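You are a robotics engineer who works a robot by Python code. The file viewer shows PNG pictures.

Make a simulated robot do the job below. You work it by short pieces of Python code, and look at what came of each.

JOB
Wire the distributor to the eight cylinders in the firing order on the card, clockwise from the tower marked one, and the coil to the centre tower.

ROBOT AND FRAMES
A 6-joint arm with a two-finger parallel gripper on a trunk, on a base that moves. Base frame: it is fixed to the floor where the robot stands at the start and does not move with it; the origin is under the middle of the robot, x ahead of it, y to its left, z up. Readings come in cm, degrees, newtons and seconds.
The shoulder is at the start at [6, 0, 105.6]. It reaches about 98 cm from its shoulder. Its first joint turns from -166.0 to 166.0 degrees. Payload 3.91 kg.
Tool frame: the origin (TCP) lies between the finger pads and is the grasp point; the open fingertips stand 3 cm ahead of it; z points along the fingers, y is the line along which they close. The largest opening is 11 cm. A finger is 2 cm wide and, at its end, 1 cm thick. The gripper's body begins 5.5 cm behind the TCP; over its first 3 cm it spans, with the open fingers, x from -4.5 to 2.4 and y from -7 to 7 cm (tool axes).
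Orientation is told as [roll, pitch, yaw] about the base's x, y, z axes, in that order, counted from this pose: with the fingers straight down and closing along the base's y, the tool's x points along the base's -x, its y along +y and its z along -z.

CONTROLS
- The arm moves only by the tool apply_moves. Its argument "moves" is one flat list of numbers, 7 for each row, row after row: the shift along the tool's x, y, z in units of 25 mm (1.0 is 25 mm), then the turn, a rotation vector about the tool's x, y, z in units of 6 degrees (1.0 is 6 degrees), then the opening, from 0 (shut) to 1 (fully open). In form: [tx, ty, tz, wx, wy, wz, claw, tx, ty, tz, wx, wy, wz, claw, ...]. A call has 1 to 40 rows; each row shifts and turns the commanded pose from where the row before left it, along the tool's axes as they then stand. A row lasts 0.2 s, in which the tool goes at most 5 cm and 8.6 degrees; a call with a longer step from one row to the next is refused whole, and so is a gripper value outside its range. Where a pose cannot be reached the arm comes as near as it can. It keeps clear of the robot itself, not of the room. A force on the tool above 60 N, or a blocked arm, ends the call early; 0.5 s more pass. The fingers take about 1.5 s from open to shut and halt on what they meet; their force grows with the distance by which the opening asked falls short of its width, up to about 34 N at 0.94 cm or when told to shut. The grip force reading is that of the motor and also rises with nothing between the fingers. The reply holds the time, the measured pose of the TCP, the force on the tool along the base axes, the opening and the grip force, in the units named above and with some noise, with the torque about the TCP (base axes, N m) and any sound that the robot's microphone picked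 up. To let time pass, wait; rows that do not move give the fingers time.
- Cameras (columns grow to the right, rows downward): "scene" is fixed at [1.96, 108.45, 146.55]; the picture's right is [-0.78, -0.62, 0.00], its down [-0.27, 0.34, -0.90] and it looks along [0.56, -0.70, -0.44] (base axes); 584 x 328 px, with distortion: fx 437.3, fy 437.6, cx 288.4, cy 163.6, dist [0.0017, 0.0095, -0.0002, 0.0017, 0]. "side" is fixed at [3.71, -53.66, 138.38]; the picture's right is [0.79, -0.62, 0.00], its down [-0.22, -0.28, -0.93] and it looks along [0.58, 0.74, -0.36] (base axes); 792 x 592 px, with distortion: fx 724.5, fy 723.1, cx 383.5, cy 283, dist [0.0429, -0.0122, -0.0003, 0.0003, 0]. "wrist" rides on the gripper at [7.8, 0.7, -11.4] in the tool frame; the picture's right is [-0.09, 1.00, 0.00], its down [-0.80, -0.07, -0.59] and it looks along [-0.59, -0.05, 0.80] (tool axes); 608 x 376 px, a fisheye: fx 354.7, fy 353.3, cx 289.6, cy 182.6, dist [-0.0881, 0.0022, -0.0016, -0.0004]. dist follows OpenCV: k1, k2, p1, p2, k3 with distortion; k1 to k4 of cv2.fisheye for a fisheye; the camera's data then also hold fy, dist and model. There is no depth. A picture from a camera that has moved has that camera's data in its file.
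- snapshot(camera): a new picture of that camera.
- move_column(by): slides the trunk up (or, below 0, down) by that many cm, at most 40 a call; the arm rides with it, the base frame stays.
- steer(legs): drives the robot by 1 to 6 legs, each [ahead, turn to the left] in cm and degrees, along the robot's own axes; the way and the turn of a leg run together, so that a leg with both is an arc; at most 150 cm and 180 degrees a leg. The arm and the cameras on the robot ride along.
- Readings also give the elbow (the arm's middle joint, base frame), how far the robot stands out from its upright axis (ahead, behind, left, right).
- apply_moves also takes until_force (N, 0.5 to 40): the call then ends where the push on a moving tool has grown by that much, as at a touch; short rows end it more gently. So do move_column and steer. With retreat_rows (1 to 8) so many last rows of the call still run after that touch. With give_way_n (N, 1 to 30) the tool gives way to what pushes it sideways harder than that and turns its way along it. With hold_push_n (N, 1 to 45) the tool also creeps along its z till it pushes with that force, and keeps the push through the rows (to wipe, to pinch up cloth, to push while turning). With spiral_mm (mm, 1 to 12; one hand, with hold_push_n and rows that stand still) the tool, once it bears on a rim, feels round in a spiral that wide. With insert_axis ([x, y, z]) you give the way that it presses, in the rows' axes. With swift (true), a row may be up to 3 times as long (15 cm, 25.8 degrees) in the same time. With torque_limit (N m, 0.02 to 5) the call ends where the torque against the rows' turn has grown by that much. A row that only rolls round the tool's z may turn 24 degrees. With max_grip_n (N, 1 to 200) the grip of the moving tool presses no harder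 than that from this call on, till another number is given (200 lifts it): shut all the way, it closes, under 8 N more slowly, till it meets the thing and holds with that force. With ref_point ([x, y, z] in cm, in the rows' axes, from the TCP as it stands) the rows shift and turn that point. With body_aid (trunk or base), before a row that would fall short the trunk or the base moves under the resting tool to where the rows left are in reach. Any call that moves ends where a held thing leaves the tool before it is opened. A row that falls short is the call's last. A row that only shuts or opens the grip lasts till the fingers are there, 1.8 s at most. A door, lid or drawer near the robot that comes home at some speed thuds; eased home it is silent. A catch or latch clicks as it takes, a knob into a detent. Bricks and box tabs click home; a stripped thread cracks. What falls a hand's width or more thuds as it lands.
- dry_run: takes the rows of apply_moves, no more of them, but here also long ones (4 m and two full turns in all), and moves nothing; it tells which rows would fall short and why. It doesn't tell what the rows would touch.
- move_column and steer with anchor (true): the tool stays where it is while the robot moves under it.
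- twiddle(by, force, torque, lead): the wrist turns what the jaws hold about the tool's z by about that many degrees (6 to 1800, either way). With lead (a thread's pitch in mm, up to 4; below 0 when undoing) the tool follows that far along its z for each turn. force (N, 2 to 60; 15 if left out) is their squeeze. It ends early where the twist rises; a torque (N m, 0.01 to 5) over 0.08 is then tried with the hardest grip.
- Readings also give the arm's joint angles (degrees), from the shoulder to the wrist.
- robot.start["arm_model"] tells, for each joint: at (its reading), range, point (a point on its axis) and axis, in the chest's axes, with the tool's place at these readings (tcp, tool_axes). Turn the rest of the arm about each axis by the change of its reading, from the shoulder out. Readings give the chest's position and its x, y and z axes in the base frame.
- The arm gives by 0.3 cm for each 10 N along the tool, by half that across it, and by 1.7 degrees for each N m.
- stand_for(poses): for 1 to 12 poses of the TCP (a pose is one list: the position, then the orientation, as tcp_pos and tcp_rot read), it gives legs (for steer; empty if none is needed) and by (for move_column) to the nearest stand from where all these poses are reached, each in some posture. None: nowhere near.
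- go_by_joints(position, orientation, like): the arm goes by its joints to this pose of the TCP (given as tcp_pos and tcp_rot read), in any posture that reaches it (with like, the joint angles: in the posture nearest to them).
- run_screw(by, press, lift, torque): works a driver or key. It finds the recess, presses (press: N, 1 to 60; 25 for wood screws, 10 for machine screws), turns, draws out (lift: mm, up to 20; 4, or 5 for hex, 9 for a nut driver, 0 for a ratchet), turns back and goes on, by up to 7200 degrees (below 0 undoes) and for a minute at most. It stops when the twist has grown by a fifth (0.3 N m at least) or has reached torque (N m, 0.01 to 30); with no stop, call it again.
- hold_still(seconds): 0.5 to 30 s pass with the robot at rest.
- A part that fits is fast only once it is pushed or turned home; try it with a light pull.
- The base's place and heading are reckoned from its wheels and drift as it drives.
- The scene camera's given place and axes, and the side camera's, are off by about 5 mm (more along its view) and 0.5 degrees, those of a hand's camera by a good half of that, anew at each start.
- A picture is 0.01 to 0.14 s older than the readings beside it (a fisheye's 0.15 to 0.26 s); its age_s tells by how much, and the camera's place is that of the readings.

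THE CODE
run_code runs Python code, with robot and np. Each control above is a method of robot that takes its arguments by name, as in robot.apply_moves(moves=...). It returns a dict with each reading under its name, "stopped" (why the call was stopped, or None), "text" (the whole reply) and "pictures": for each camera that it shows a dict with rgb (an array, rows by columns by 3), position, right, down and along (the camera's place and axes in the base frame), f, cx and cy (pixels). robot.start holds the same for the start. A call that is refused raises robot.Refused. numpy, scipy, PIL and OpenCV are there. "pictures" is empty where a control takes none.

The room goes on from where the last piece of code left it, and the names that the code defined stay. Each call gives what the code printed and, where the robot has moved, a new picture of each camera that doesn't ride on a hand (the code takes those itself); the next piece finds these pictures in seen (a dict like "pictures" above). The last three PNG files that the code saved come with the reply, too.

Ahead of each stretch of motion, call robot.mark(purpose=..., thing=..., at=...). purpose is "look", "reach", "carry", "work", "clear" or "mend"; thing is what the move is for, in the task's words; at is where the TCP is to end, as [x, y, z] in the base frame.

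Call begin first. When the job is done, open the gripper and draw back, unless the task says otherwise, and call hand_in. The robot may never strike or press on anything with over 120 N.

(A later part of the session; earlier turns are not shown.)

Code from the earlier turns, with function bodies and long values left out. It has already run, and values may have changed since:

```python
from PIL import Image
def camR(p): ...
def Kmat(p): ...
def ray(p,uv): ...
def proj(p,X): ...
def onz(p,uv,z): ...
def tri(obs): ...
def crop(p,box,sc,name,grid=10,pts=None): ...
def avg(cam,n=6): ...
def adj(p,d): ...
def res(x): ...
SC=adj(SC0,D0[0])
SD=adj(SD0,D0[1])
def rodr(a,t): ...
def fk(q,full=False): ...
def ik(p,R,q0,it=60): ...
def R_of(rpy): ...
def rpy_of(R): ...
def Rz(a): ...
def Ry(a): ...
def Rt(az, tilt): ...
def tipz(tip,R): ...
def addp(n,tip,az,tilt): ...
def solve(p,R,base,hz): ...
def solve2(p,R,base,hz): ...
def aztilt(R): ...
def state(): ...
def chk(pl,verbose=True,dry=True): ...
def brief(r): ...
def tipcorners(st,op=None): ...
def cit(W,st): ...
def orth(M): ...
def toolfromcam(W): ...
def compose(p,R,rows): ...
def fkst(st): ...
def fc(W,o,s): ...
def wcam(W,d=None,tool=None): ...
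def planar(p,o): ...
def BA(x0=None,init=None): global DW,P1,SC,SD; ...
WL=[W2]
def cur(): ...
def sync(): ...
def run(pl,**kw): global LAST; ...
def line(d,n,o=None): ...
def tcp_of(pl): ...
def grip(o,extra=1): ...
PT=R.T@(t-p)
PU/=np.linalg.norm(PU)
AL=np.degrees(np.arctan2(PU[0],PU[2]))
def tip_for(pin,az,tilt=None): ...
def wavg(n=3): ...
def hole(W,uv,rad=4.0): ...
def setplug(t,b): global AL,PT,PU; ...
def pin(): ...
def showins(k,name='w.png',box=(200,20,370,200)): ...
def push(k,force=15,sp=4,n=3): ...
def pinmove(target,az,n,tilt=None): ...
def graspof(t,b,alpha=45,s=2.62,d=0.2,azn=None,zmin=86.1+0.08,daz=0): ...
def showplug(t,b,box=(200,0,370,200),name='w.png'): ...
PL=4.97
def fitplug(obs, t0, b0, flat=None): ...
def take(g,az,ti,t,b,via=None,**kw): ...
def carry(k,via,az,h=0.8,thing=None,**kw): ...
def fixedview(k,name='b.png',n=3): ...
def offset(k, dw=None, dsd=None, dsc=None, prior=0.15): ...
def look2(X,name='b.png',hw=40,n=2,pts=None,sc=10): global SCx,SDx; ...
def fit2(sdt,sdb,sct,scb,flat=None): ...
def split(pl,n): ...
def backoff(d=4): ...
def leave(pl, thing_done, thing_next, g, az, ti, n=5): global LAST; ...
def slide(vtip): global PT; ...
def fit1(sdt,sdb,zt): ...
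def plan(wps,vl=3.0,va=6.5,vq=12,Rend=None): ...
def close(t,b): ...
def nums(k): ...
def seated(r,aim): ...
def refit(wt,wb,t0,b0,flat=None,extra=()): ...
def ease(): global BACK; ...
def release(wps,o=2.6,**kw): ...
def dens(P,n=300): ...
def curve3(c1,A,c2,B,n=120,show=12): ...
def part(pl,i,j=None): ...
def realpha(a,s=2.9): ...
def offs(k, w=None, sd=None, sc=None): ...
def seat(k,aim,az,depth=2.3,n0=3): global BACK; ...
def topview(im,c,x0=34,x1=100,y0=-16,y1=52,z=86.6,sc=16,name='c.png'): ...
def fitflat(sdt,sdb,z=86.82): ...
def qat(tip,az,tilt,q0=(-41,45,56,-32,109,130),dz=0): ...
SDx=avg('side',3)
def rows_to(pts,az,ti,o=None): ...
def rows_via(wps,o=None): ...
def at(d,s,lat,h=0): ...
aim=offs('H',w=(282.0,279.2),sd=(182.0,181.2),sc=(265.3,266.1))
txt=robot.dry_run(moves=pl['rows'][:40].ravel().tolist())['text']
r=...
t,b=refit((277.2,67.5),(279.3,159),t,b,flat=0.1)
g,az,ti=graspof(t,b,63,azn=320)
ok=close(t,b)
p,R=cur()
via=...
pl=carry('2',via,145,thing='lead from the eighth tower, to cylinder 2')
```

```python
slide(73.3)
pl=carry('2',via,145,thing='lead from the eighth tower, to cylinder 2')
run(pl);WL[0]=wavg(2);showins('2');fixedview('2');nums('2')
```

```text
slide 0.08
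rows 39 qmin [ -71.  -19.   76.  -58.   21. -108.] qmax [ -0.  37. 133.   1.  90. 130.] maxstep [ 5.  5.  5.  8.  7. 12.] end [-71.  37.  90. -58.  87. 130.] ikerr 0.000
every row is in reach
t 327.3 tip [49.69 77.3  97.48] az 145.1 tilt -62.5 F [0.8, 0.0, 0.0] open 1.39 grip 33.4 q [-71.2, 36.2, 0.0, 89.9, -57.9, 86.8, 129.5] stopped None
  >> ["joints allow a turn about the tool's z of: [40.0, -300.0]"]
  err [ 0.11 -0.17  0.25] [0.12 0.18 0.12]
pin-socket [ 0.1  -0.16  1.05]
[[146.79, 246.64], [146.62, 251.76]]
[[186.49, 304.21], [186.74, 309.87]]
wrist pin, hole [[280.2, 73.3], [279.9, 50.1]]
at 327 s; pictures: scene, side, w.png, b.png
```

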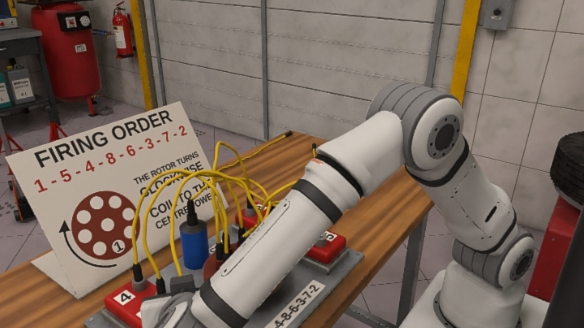

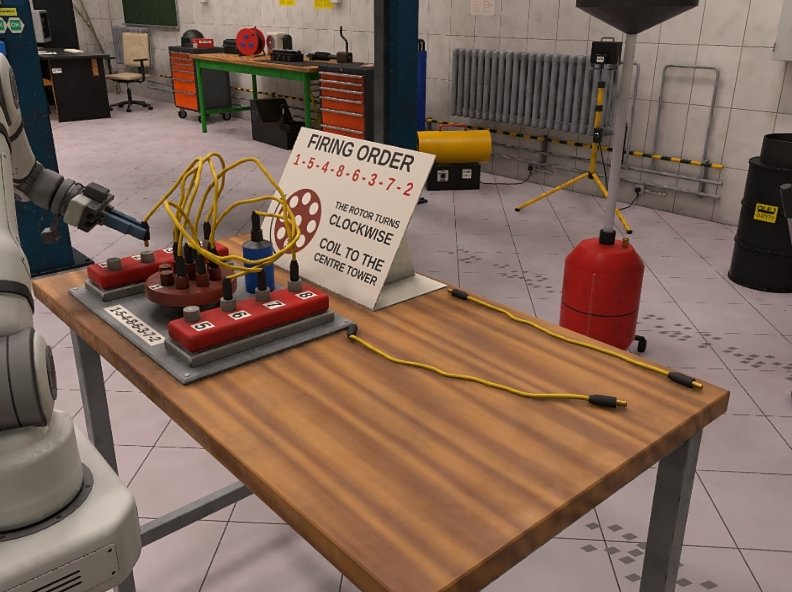

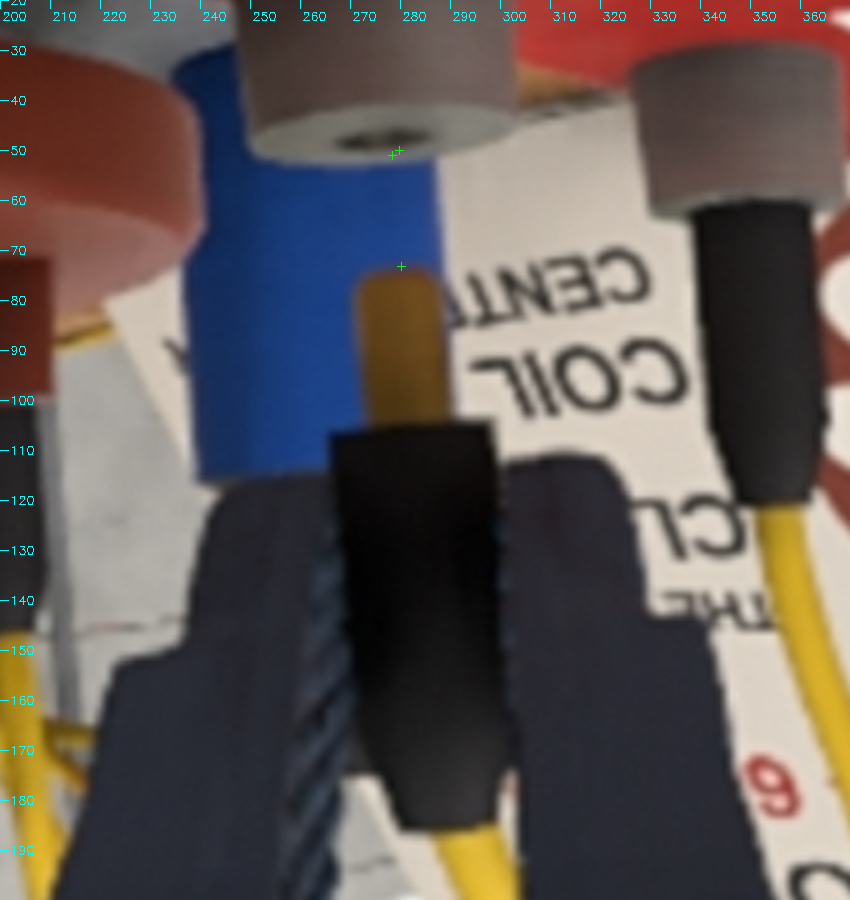

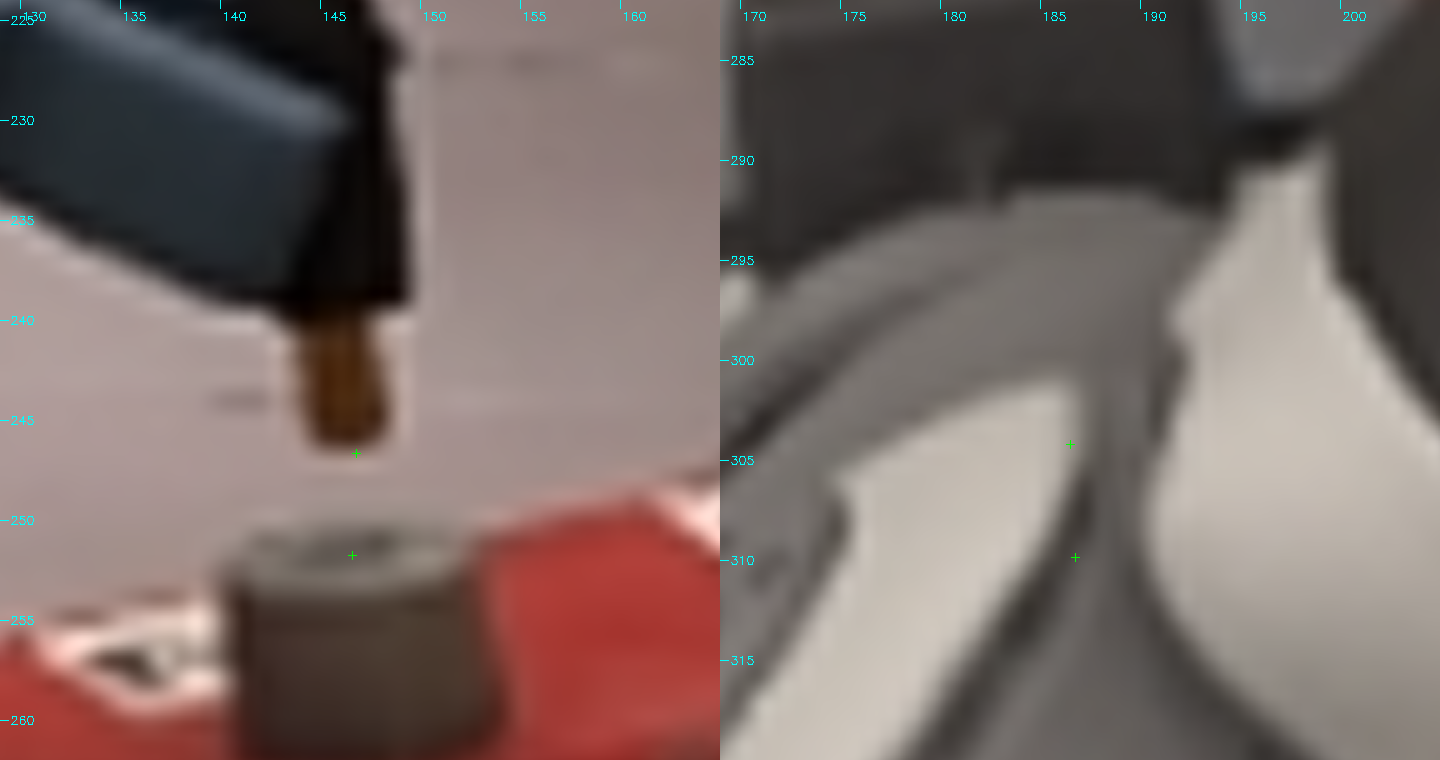

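```python
aim=offs('2',w=(279.3,276.7),sd=(146.4,146.3))
r=seat('2',aim,145,n0=2);print(seated(r,aim))
SDx=avg('side',3);crop(SDx,(110,140,320,330),6,'a.png',10);WL[0]=wavg(1);crop(WL[0],(0,0,608,376),2,'w.png',50);
a=crop(SDx,(335,315,375,350),18,None,5);c=crop(SDx,(580,385,635,420),18,None,5);Image.fromarray(np.hstack([a,c])).save('b.png')
```

```text
d [np.float64(2.232052350448498), np.float64(-0.0647203811886925), None]
delta [0.03 0.1 ] true offset [ 0.13 -0.06]
t 328.1 tip [49.35 77.62 96.66] az 145.2 tilt -63.0 F [0.6, 0.8, 0.1] open 1.39 grip 34.5 q [-71.5, 37.1, 0.0, 90.1, -58.1, 86.8, 130.4] stopped None
  >> ["joints allow a turn about the tool's z of: [40.0, -300.0]"]
  err [-0.2   0.26 -0.03] [-0.38 -0.02  0.16]
  off [-0.2   0.24  0.23]
t 329.8 tip [49.52 77.46 94.95] az 145.0 tilt -63.6 F [0.5, 2.3, 21.5] open 1.39 grip 34.1 q [-71.5, 38.6, 0.0, 90.8, -58.8, 85.9, 133.2] stopped None
  >> ["joints allow a turn about the tool's z of: [30.0, -300.0]", 'heard: snap']
  err [-0.06  0.09  0.78] [ 0.11 -1.11 -0.01]
pin-socket [ 0.01  0.1  -1.48]
True
at 330 s; pictures: scene, side, a.png, w.png, b.png
```

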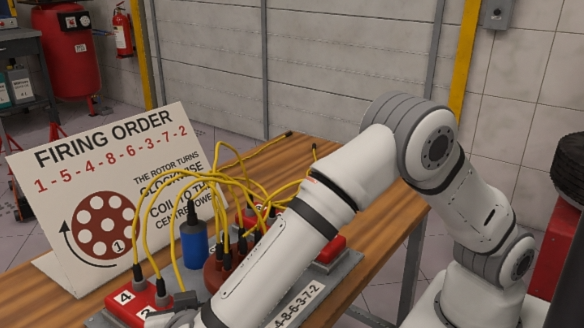

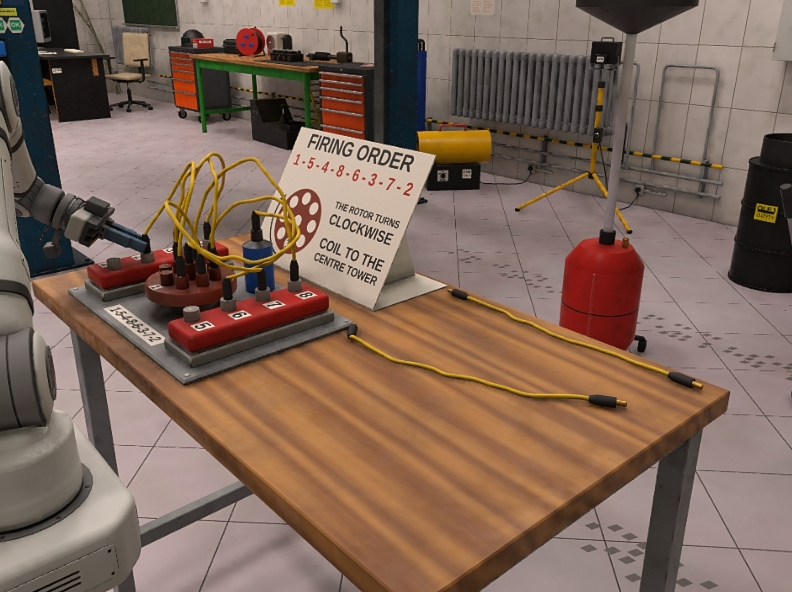

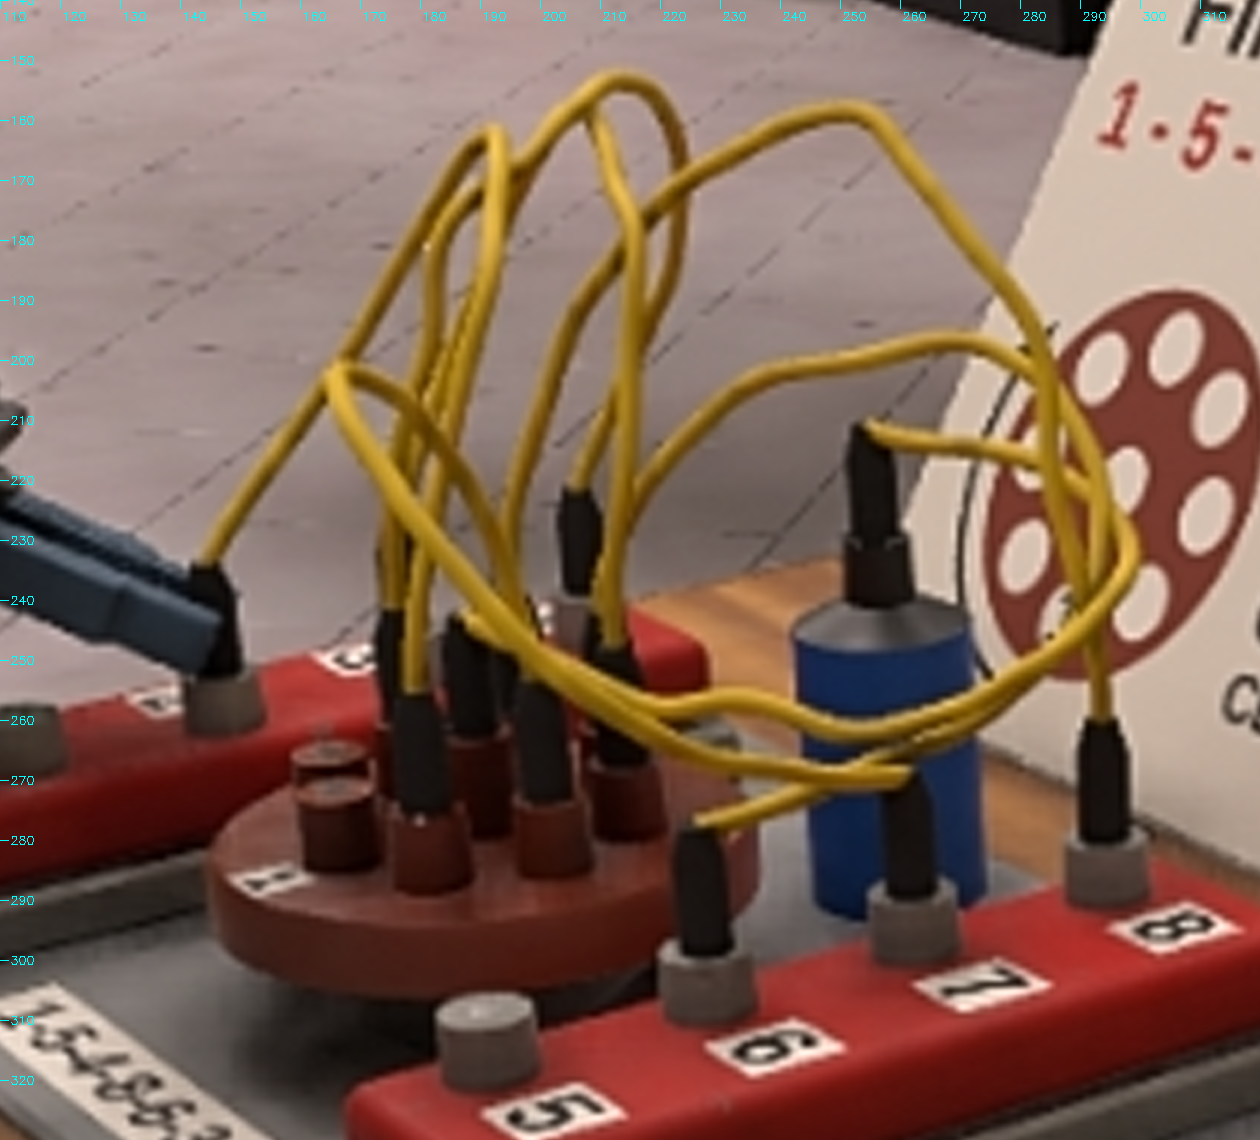

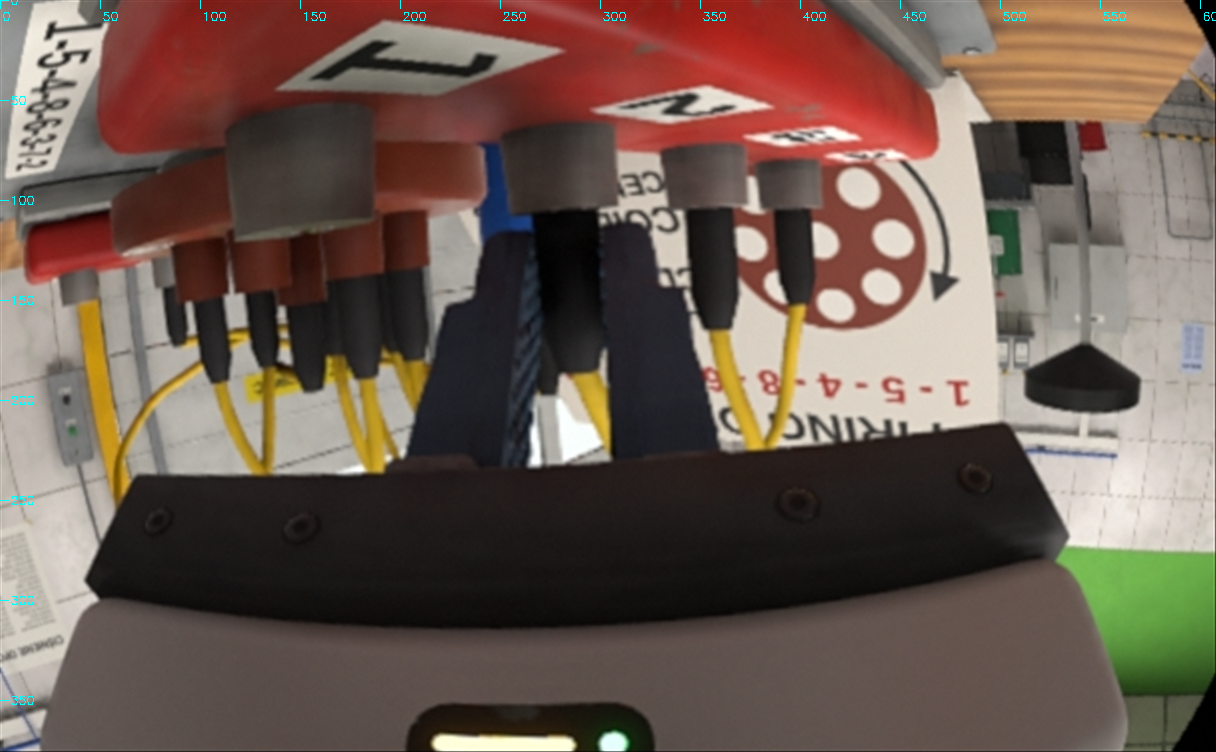

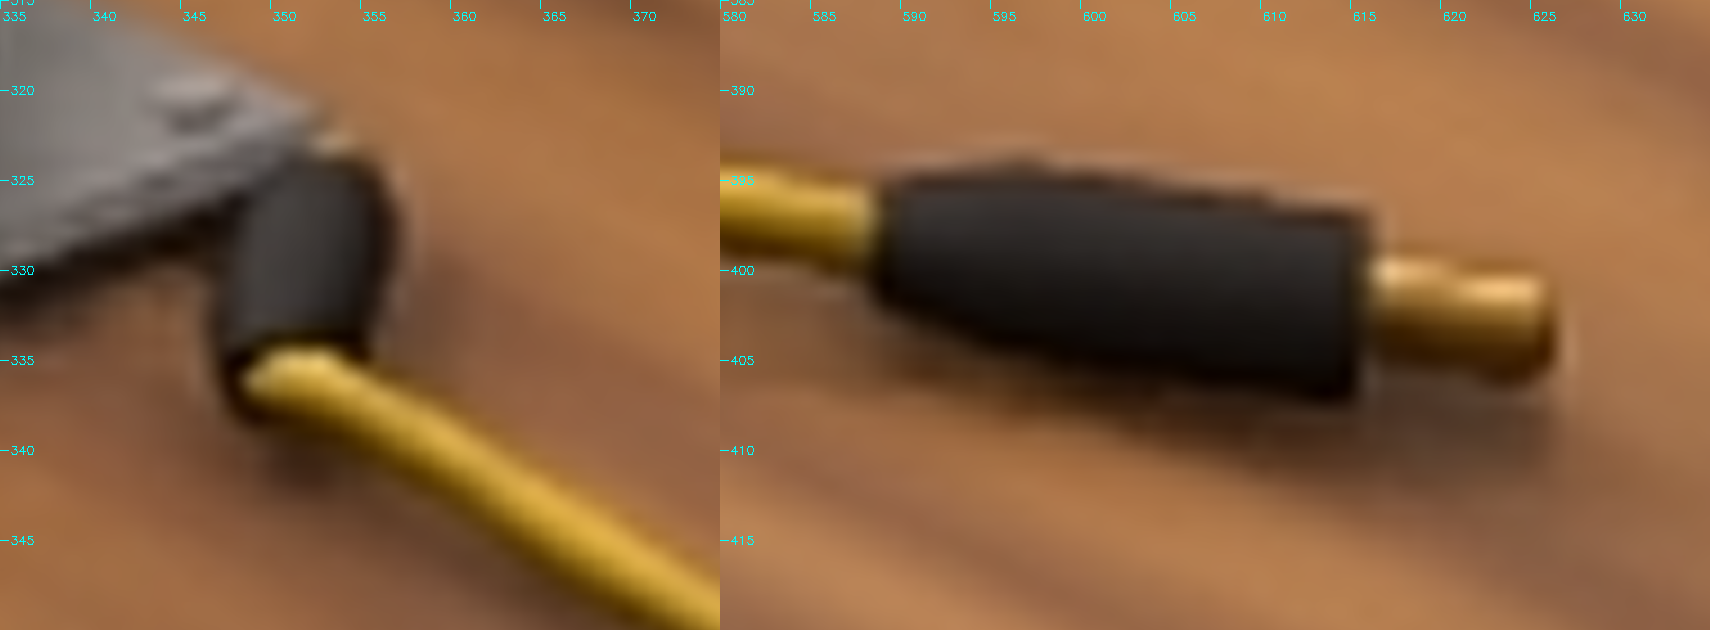

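```python
t,b=fitflat((353.6,324.3),(350.3,336.2))
g,az,ti=graspof(t,b,48,azn=60)
print(qat(g,az,ti,q0=(0,25,115,40,40,100)))
pl=release([backoff(4),((43,76,104),148,-52,2.6),((42.5,64,113),138,-24),((50,43,115),100,6),((61.5,31,100),az+8,ti-8),(g+[-1.0,-1.3,3.5],az,ti)],o=2.4)
txt=robot.dry_run(moves=pl['rows'][:40].ravel().tolist())['text'];print(txt,len(pl['rows']))
if 'every row' in txt:
    r=leave(pl,'lead for cylinder 2, plug in cylinder 2','lead for cylinder 1, distributor end',g,az,ti)
    WL[0]=wavg(2);showplug(t,b,(180,0,390,200));look2((48,54,102),hw=70,sc=6)
```

```text
tip [69.76 38.98 86.76] back [66.43 35.29 86.87] res [ 0. -0. -0.  0.  0. -0. -0.]
grasp [68.01 37.03 86.83] az 47.9 tilt 40.8 pitch 1.2 depth -0.02
(array([ 12.,  23., 122.,  74.,  35.,  59.]), np.float64(0.0))
rows 33 qmin [-76.  -7.  88. -59.  38.  66.] qmax [ 19.  39. 122.  67.  90. 133.] maxstep [7. 5. 3. 7. 5. 5.] end [ 13.  18. 122.  67.  38.  66.] ikerr 0.000
every row is in reach 36
t 338.1 tip [66.97 35.7  89.94] az 47.9 tilt 41.1 F [-0.4, 0.1, -0.6] open 2.57 grip 0.1 q [13.7, 18.4, 0.0, 122.2, 68.5, 37.9, 63.9] stopped None
  >> ["joints allow a turn about the tool's z of: [100.0, -230.0]"]
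  err [-0.04 -0.05 -0.41] [ 0.28 -0.11 -0.07]
proj [[281.8, 71.4], [287.5, 157.1]]
box origin 118.0 186.0 scale 6 second panel at 840
box origin 215.0 155.0 scale 6 second panel at 840
at 338 s; pictures: scene, side, w.png, b.png
```

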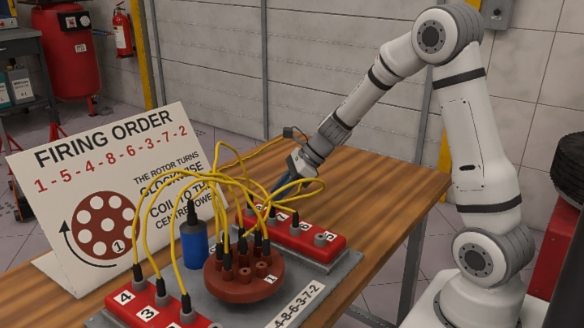

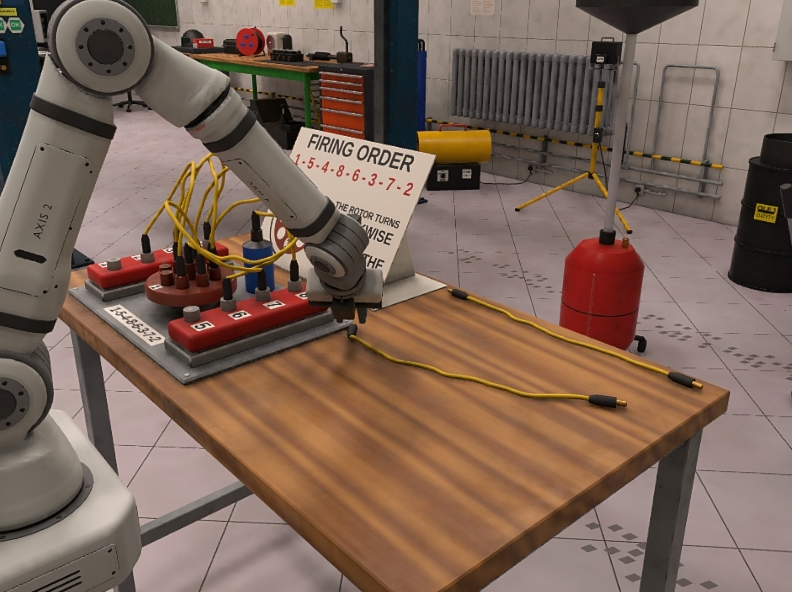

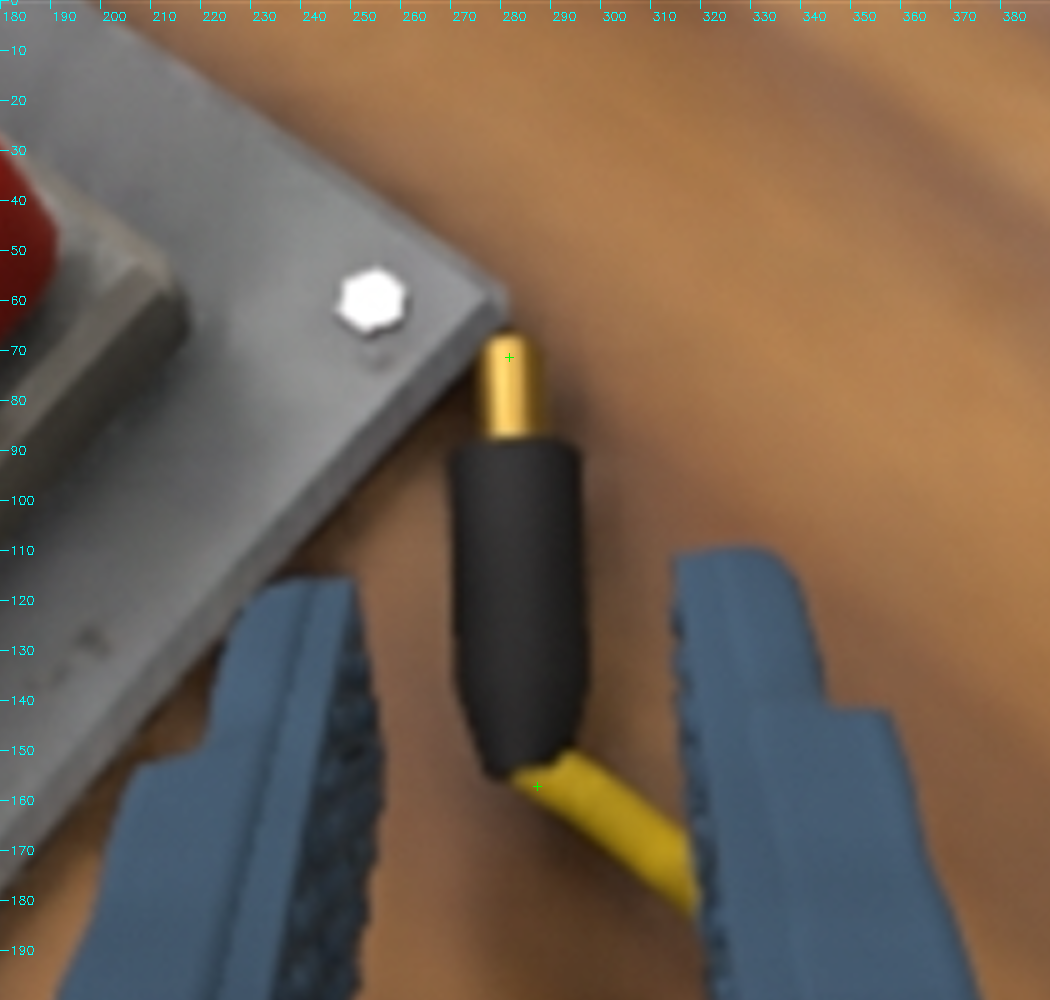

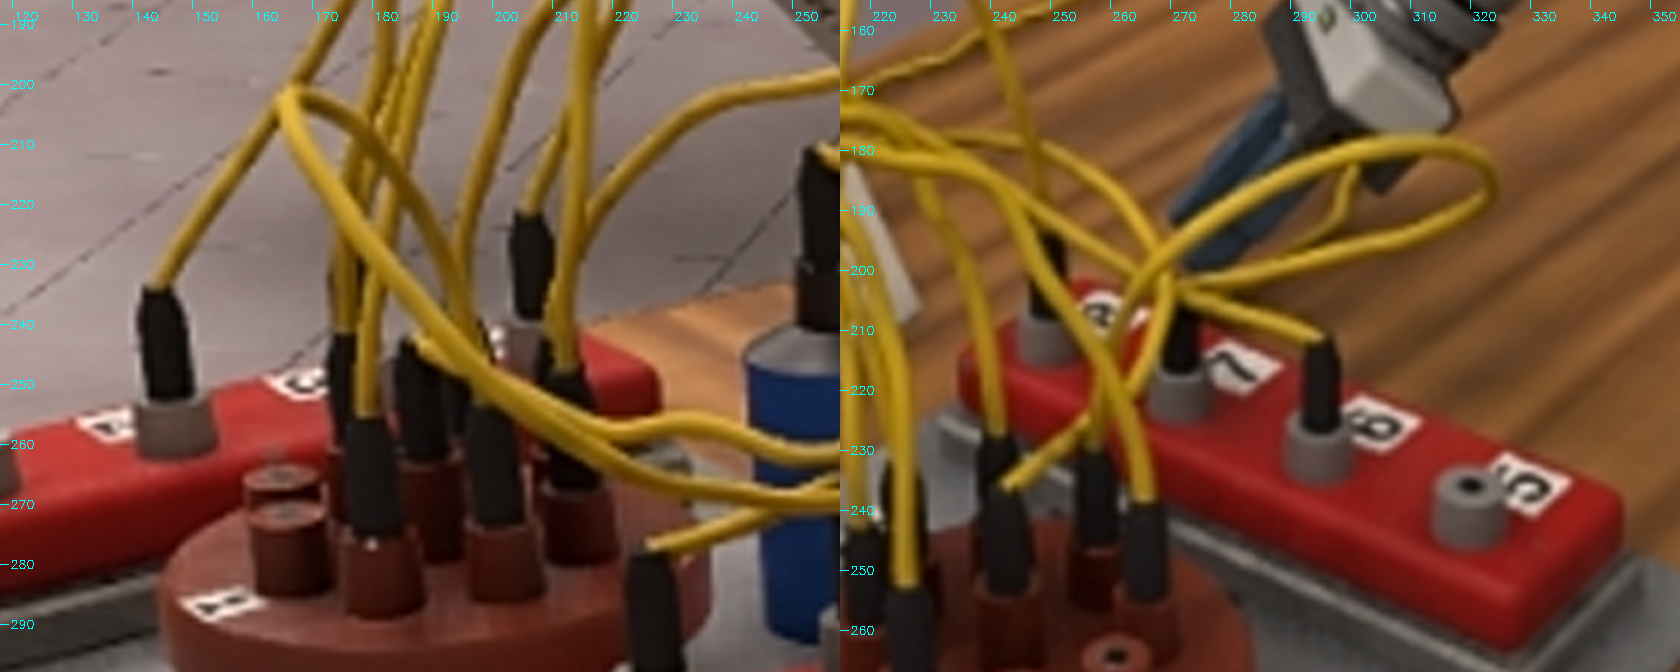

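```python
t,b=refit((282,66.8),(284,154),t,b,flat=0.1)
c=wcam(WL[0]);u=(t-b)/PL;nl=np.array([-u[1],u[0],0])
for p in ((276,72),(240,109),(215,137)):
    X=onz(c,p,86.7);print(X,'s %.2f lat %.2f'%((t-X)@u,(X-t)@nl))
G7=curve3(SD,[(199,253),(196,240),(192,227),(183,213),(174,205),(167,202),(168,210),(176,223),(187,238),(198,249),(212,259),(228,267),(245,269),(260,269)],SC,[(257.5,230),(259,218),(262,205),(268,196),(278,189),(290,183),(303,180),(315,179.5),(322,183),(322,188),(312,194),(298,198),(285,201),(272,203)],show=14)
g,az,ti=graspof(t,b,47,azn=60,s=2.68)
g=g-nl*0.2
pl=plan([(g+[-0.3,-0.4,1.5],az,ti,2.2),(g,az,ti)],vl=1.8);pl['rows']=np.r_[pl['rows'],[np.r_[np.zeros(6),pl['o']]]]
r=run(pl,until_force=4)
if not r['stopped']: print(close(t,b))
WL[0]=wavg(2);p,R=cur();showplug(p+R@PT,p+R@(PT-PL*PU))
```

```text
tip [69.92 39.11 86.89] back [66.44 35.55 86.83] off [-0.03 -0.13 -0.03] res [-0.1  0.9  0.1 -0.7  0.8 -0.9 -0.8  0.2  0.  -0.1 -0.5 -0.4  0.4  0.8]
[69.53 39.21 86.7 ] s 0.20 lat 0.36
[66.59 39.13 86.7 ] s 2.32 lat 2.40
[64.51 39.03 86.7 ] s 3.84 lat 3.81
len 39.6 maxgap 0.33
[[51.4, 58.1, 98.3], [51.0, 57.9, 101.4], [50.2, 58.0, 104.4], [48.4, 58.0, 107.0], [47.2, 55.6, 108.1], [45.6, 53.4, 109.1], [44.1, 50.9, 108.9], [44.0, 48.2, 107.4], [44.9, 46.3, 105.2], [46.3, 44.4, 103.1], [48.5, 43.6, 101.1], [51.0, 44.4, 99.7], [53.5, 45.9, 98.6], [56.1, 47.2, 97.6]]
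grasp [68.05 37.19 86.87] az 45.6 tilt 43.8 pitch -0.8 depth -0.02
t 339.9 tip [68.21 37.1  87.09] az 45.4 tilt 43.5 F [0.3, -0.5, 0.6] open 2.27 grip 0.1 q [12.0, 22.2, 0.0, 123.8, 81.6, 35.2, 53.2] stopped None
  >> ["joints allow a turn about the tool's z of: [120.0, -220.0]"]
  err [0.01 0.06 0.23] [-0.37  0.06 -0.2 ]
t 340.7 tip [68.2  37.11 87.05] az 45.4 tilt 43.5 F [-0.1, 1.2, 0.4] open 1.35 grip 34.1 q [11.9, 22.3, 0.0, 123.8, 81.6, 35.2, 53.2] stopped None
  >> ['mean force: [0.02, 0.25, 0.2]', "joints allow a turn about the tool's z of: [120.0, -220.0]"]
alpha 47.309329553825044
[1.8  0.02 4.93] [-1.85  0.02  1.56]
True
proj [[282.1, 79.9], [288.9, 184.7]]
at 341 s; pictures: scene, side, w.png
```

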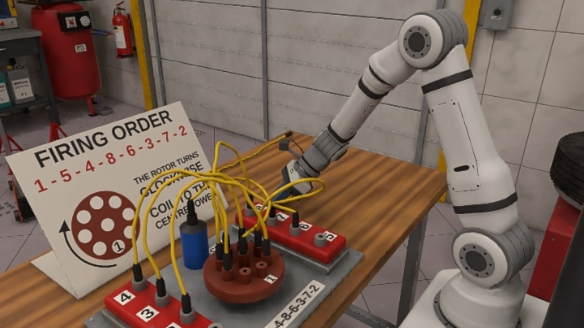

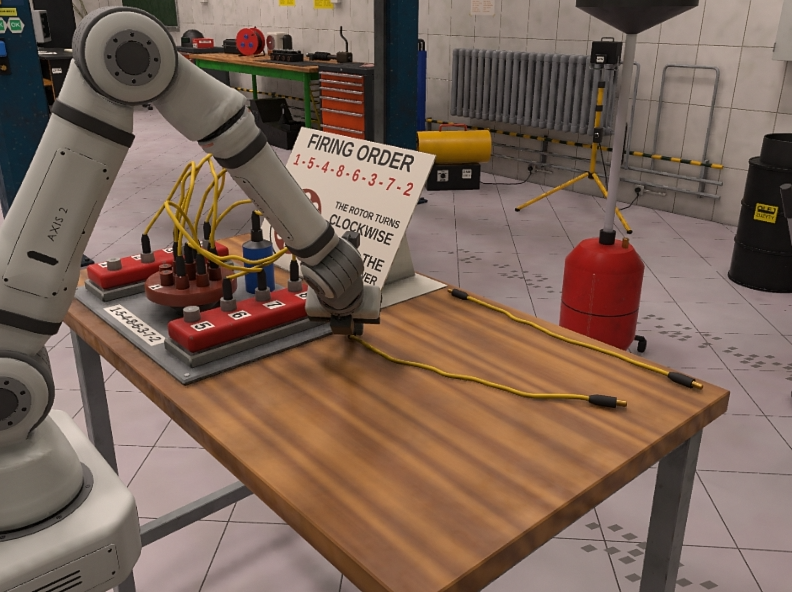

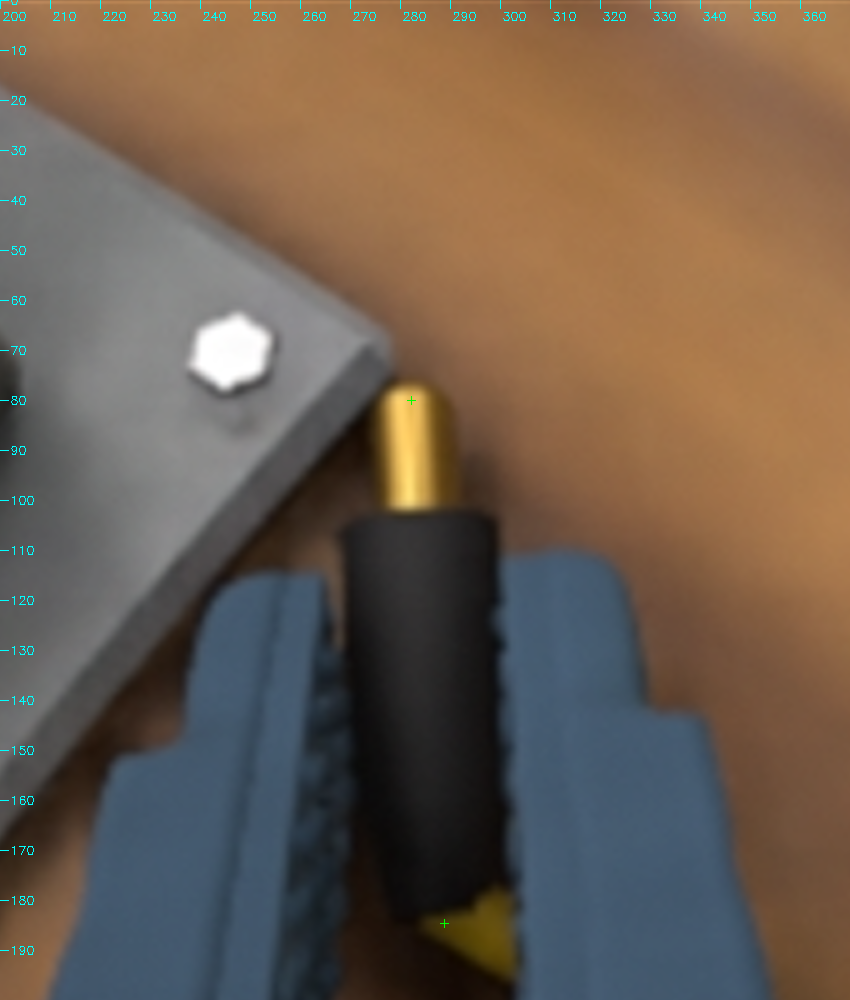

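```python
slide(77)
A_=P1['A'];a=172
via=[((65.5,34,94),52,38),((49,25,110),105,20),((39,43,106),150,10),((40,57.5,103),167,-22),(tip_for(A_+[-1.4,-0.2,2.4],a),a,-AL)]
pl=carry('A',via,a,thing='lead for cylinder 1, to tower 1')
if 'every row' in robot.dry_run(moves=pl['rows'].ravel().tolist())['text']:
    run(pl);WL[0]=wavg(2);showins('A');fixedview('A');nums('A')
```

```text
slide 0.15
rows 33 qmin [-66. -17. 104. -64.  35.  38.] qmax [ 26.  22. 131.  82.  89. 117.] maxstep [ 8.  4.  3. 10.  6.  8.] end [-63.   2. 131. -64.  52. 117.] ikerr 0.000
every row is in reach
t 347.8 tip [46.63 62.01 98.54] az 172.0 tilt -47.0 F [-0.7, 0.4, 0.4] open 1.35 grip 34.2 q [-63.4, 1.1, 0.0, 131.8, -63.3, 51.3, 117.0] stopped None
  >> ["joints allow a turn about the tool's z of: [50.0, -290.0]"]
  err [-0.07 -0.24  0.15] [0.41 0.28 0.05]
pin-socket [-0.09 -0.2   0.94]
[[165.14, 267.01], [165.82, 271.71]]
[[261.96, 260.02], [260.97, 264.44]]
wrist pin, hole [[281.9, 77.0], [285.2, 60.1]]
at 348 s; pictures: scene, side, w.png, b.png
```

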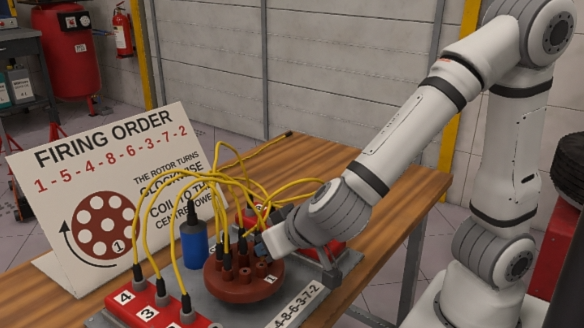

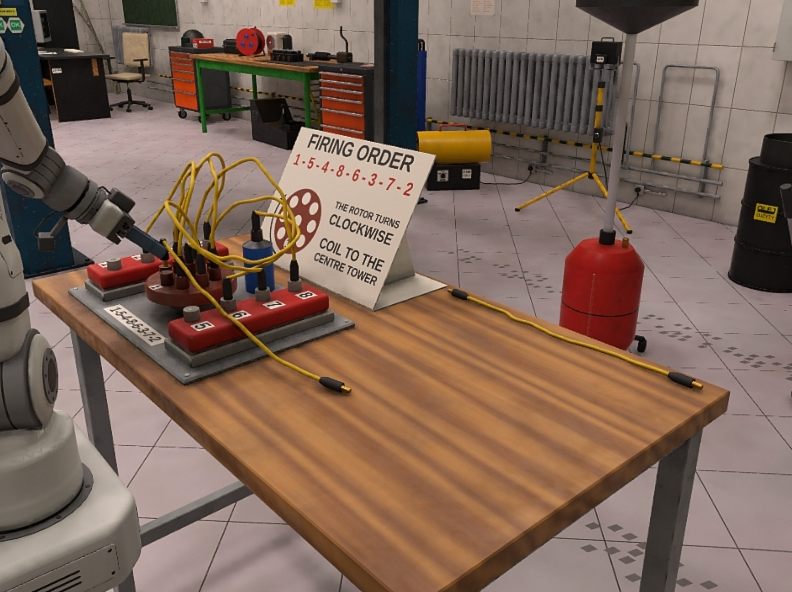

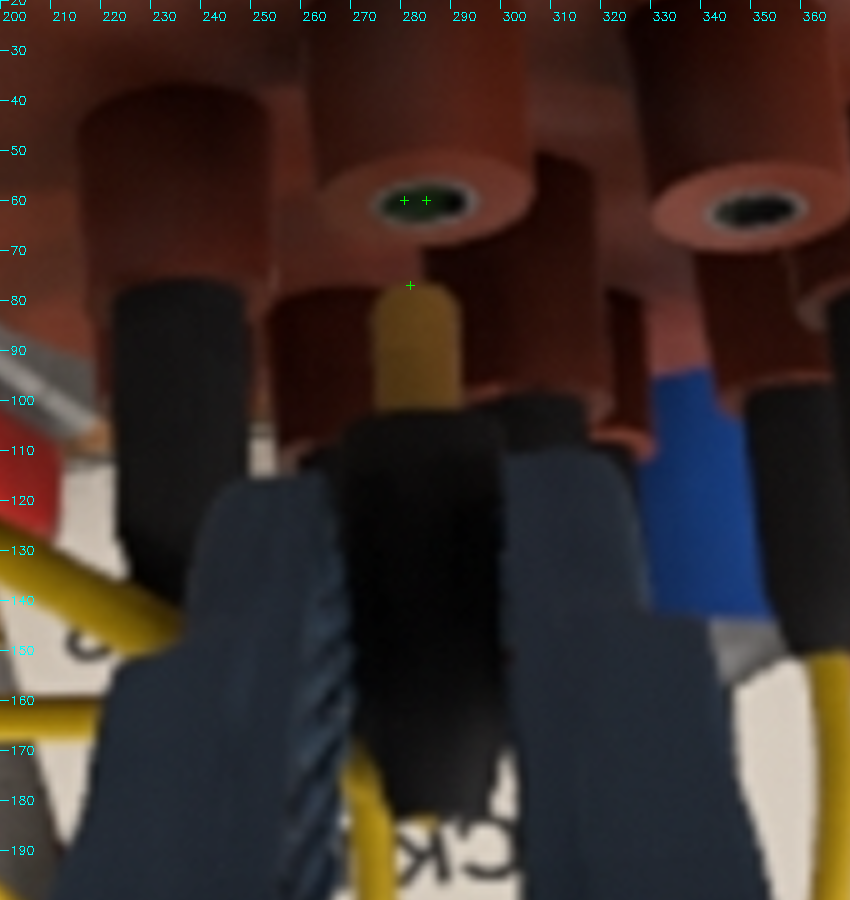

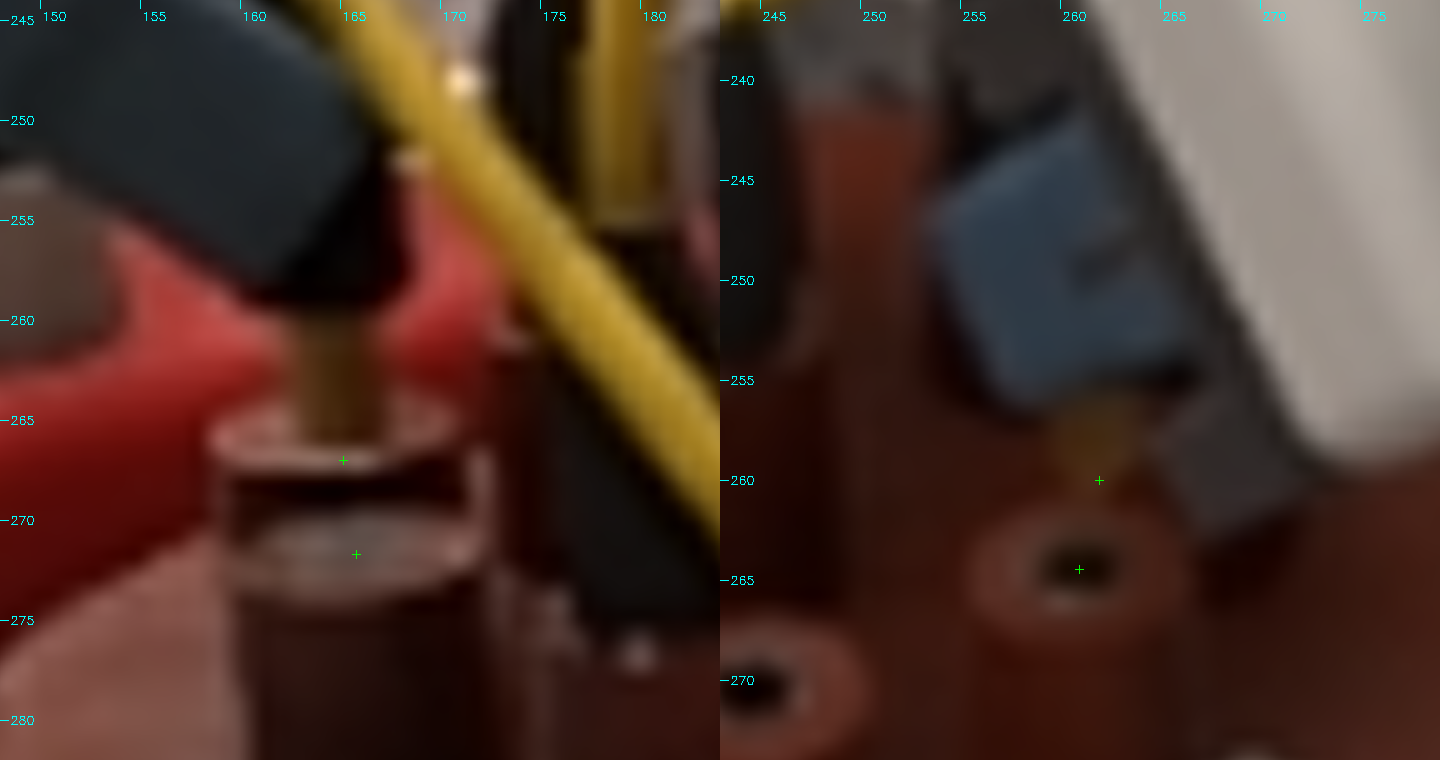

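```python
aim=offs('A',w=(283.0,284.9),sd=(165.0,165.6),sc=(262.0,261.0))
r=seat('A',aim,172,n0=2);print(seated(r,aim))
look2((55,24,87),hw=30,sc=13);crop(SDx,(130,140,380,410),4,'a.png',10);
```

```text
d [np.float64(1.3366761519695274), np.float64(0.07608113958093554), np.float64(0.011286308204489615)]
delta [0.02 0.04] true offset [-0.08 -0.16]
t 348.7 tip [46.57 62.17 97.95] az 172.1 tilt -47.6 F [-0.9, 0.0, 0.8] open 1.35 grip 33.4 q [-63.8, 2.3, 0.0, 132.0, -64.6, 51.4, 118.7] stopped None
  >> ["joints allow a turn about the tool's z of: [50.0, -290.0]"]
  err [-0.13 -0.01  0.09] [-0.15 -0.3   0.07]
  off [-0.11 -0.02  0.35]
t 350.6 tip [46.57 62.26 96.08] az 171.8 tilt -48.5 F [-3.4, -2.3, 23.2] open 1.35 grip 34.7 q [-64.1, 4.8, 0.0, 133.3, -68.2, 50.7, 124.0] stopped None
  >> ["joints allow a turn about the tool's z of: [40.0, -290.0]", 'heard: snap']
  err [-0.17  0.1   0.74] [-0.21 -1.21 -0.23]
pin-socket [-0.07  0.07 -1.51]
True
box origin 301.0 359.0 scale 13 second panel at 780
box origin 307.0 180.0 scale 13 second panel at 780
at 351 s; pictures: scene, side, b.png, a.png
```

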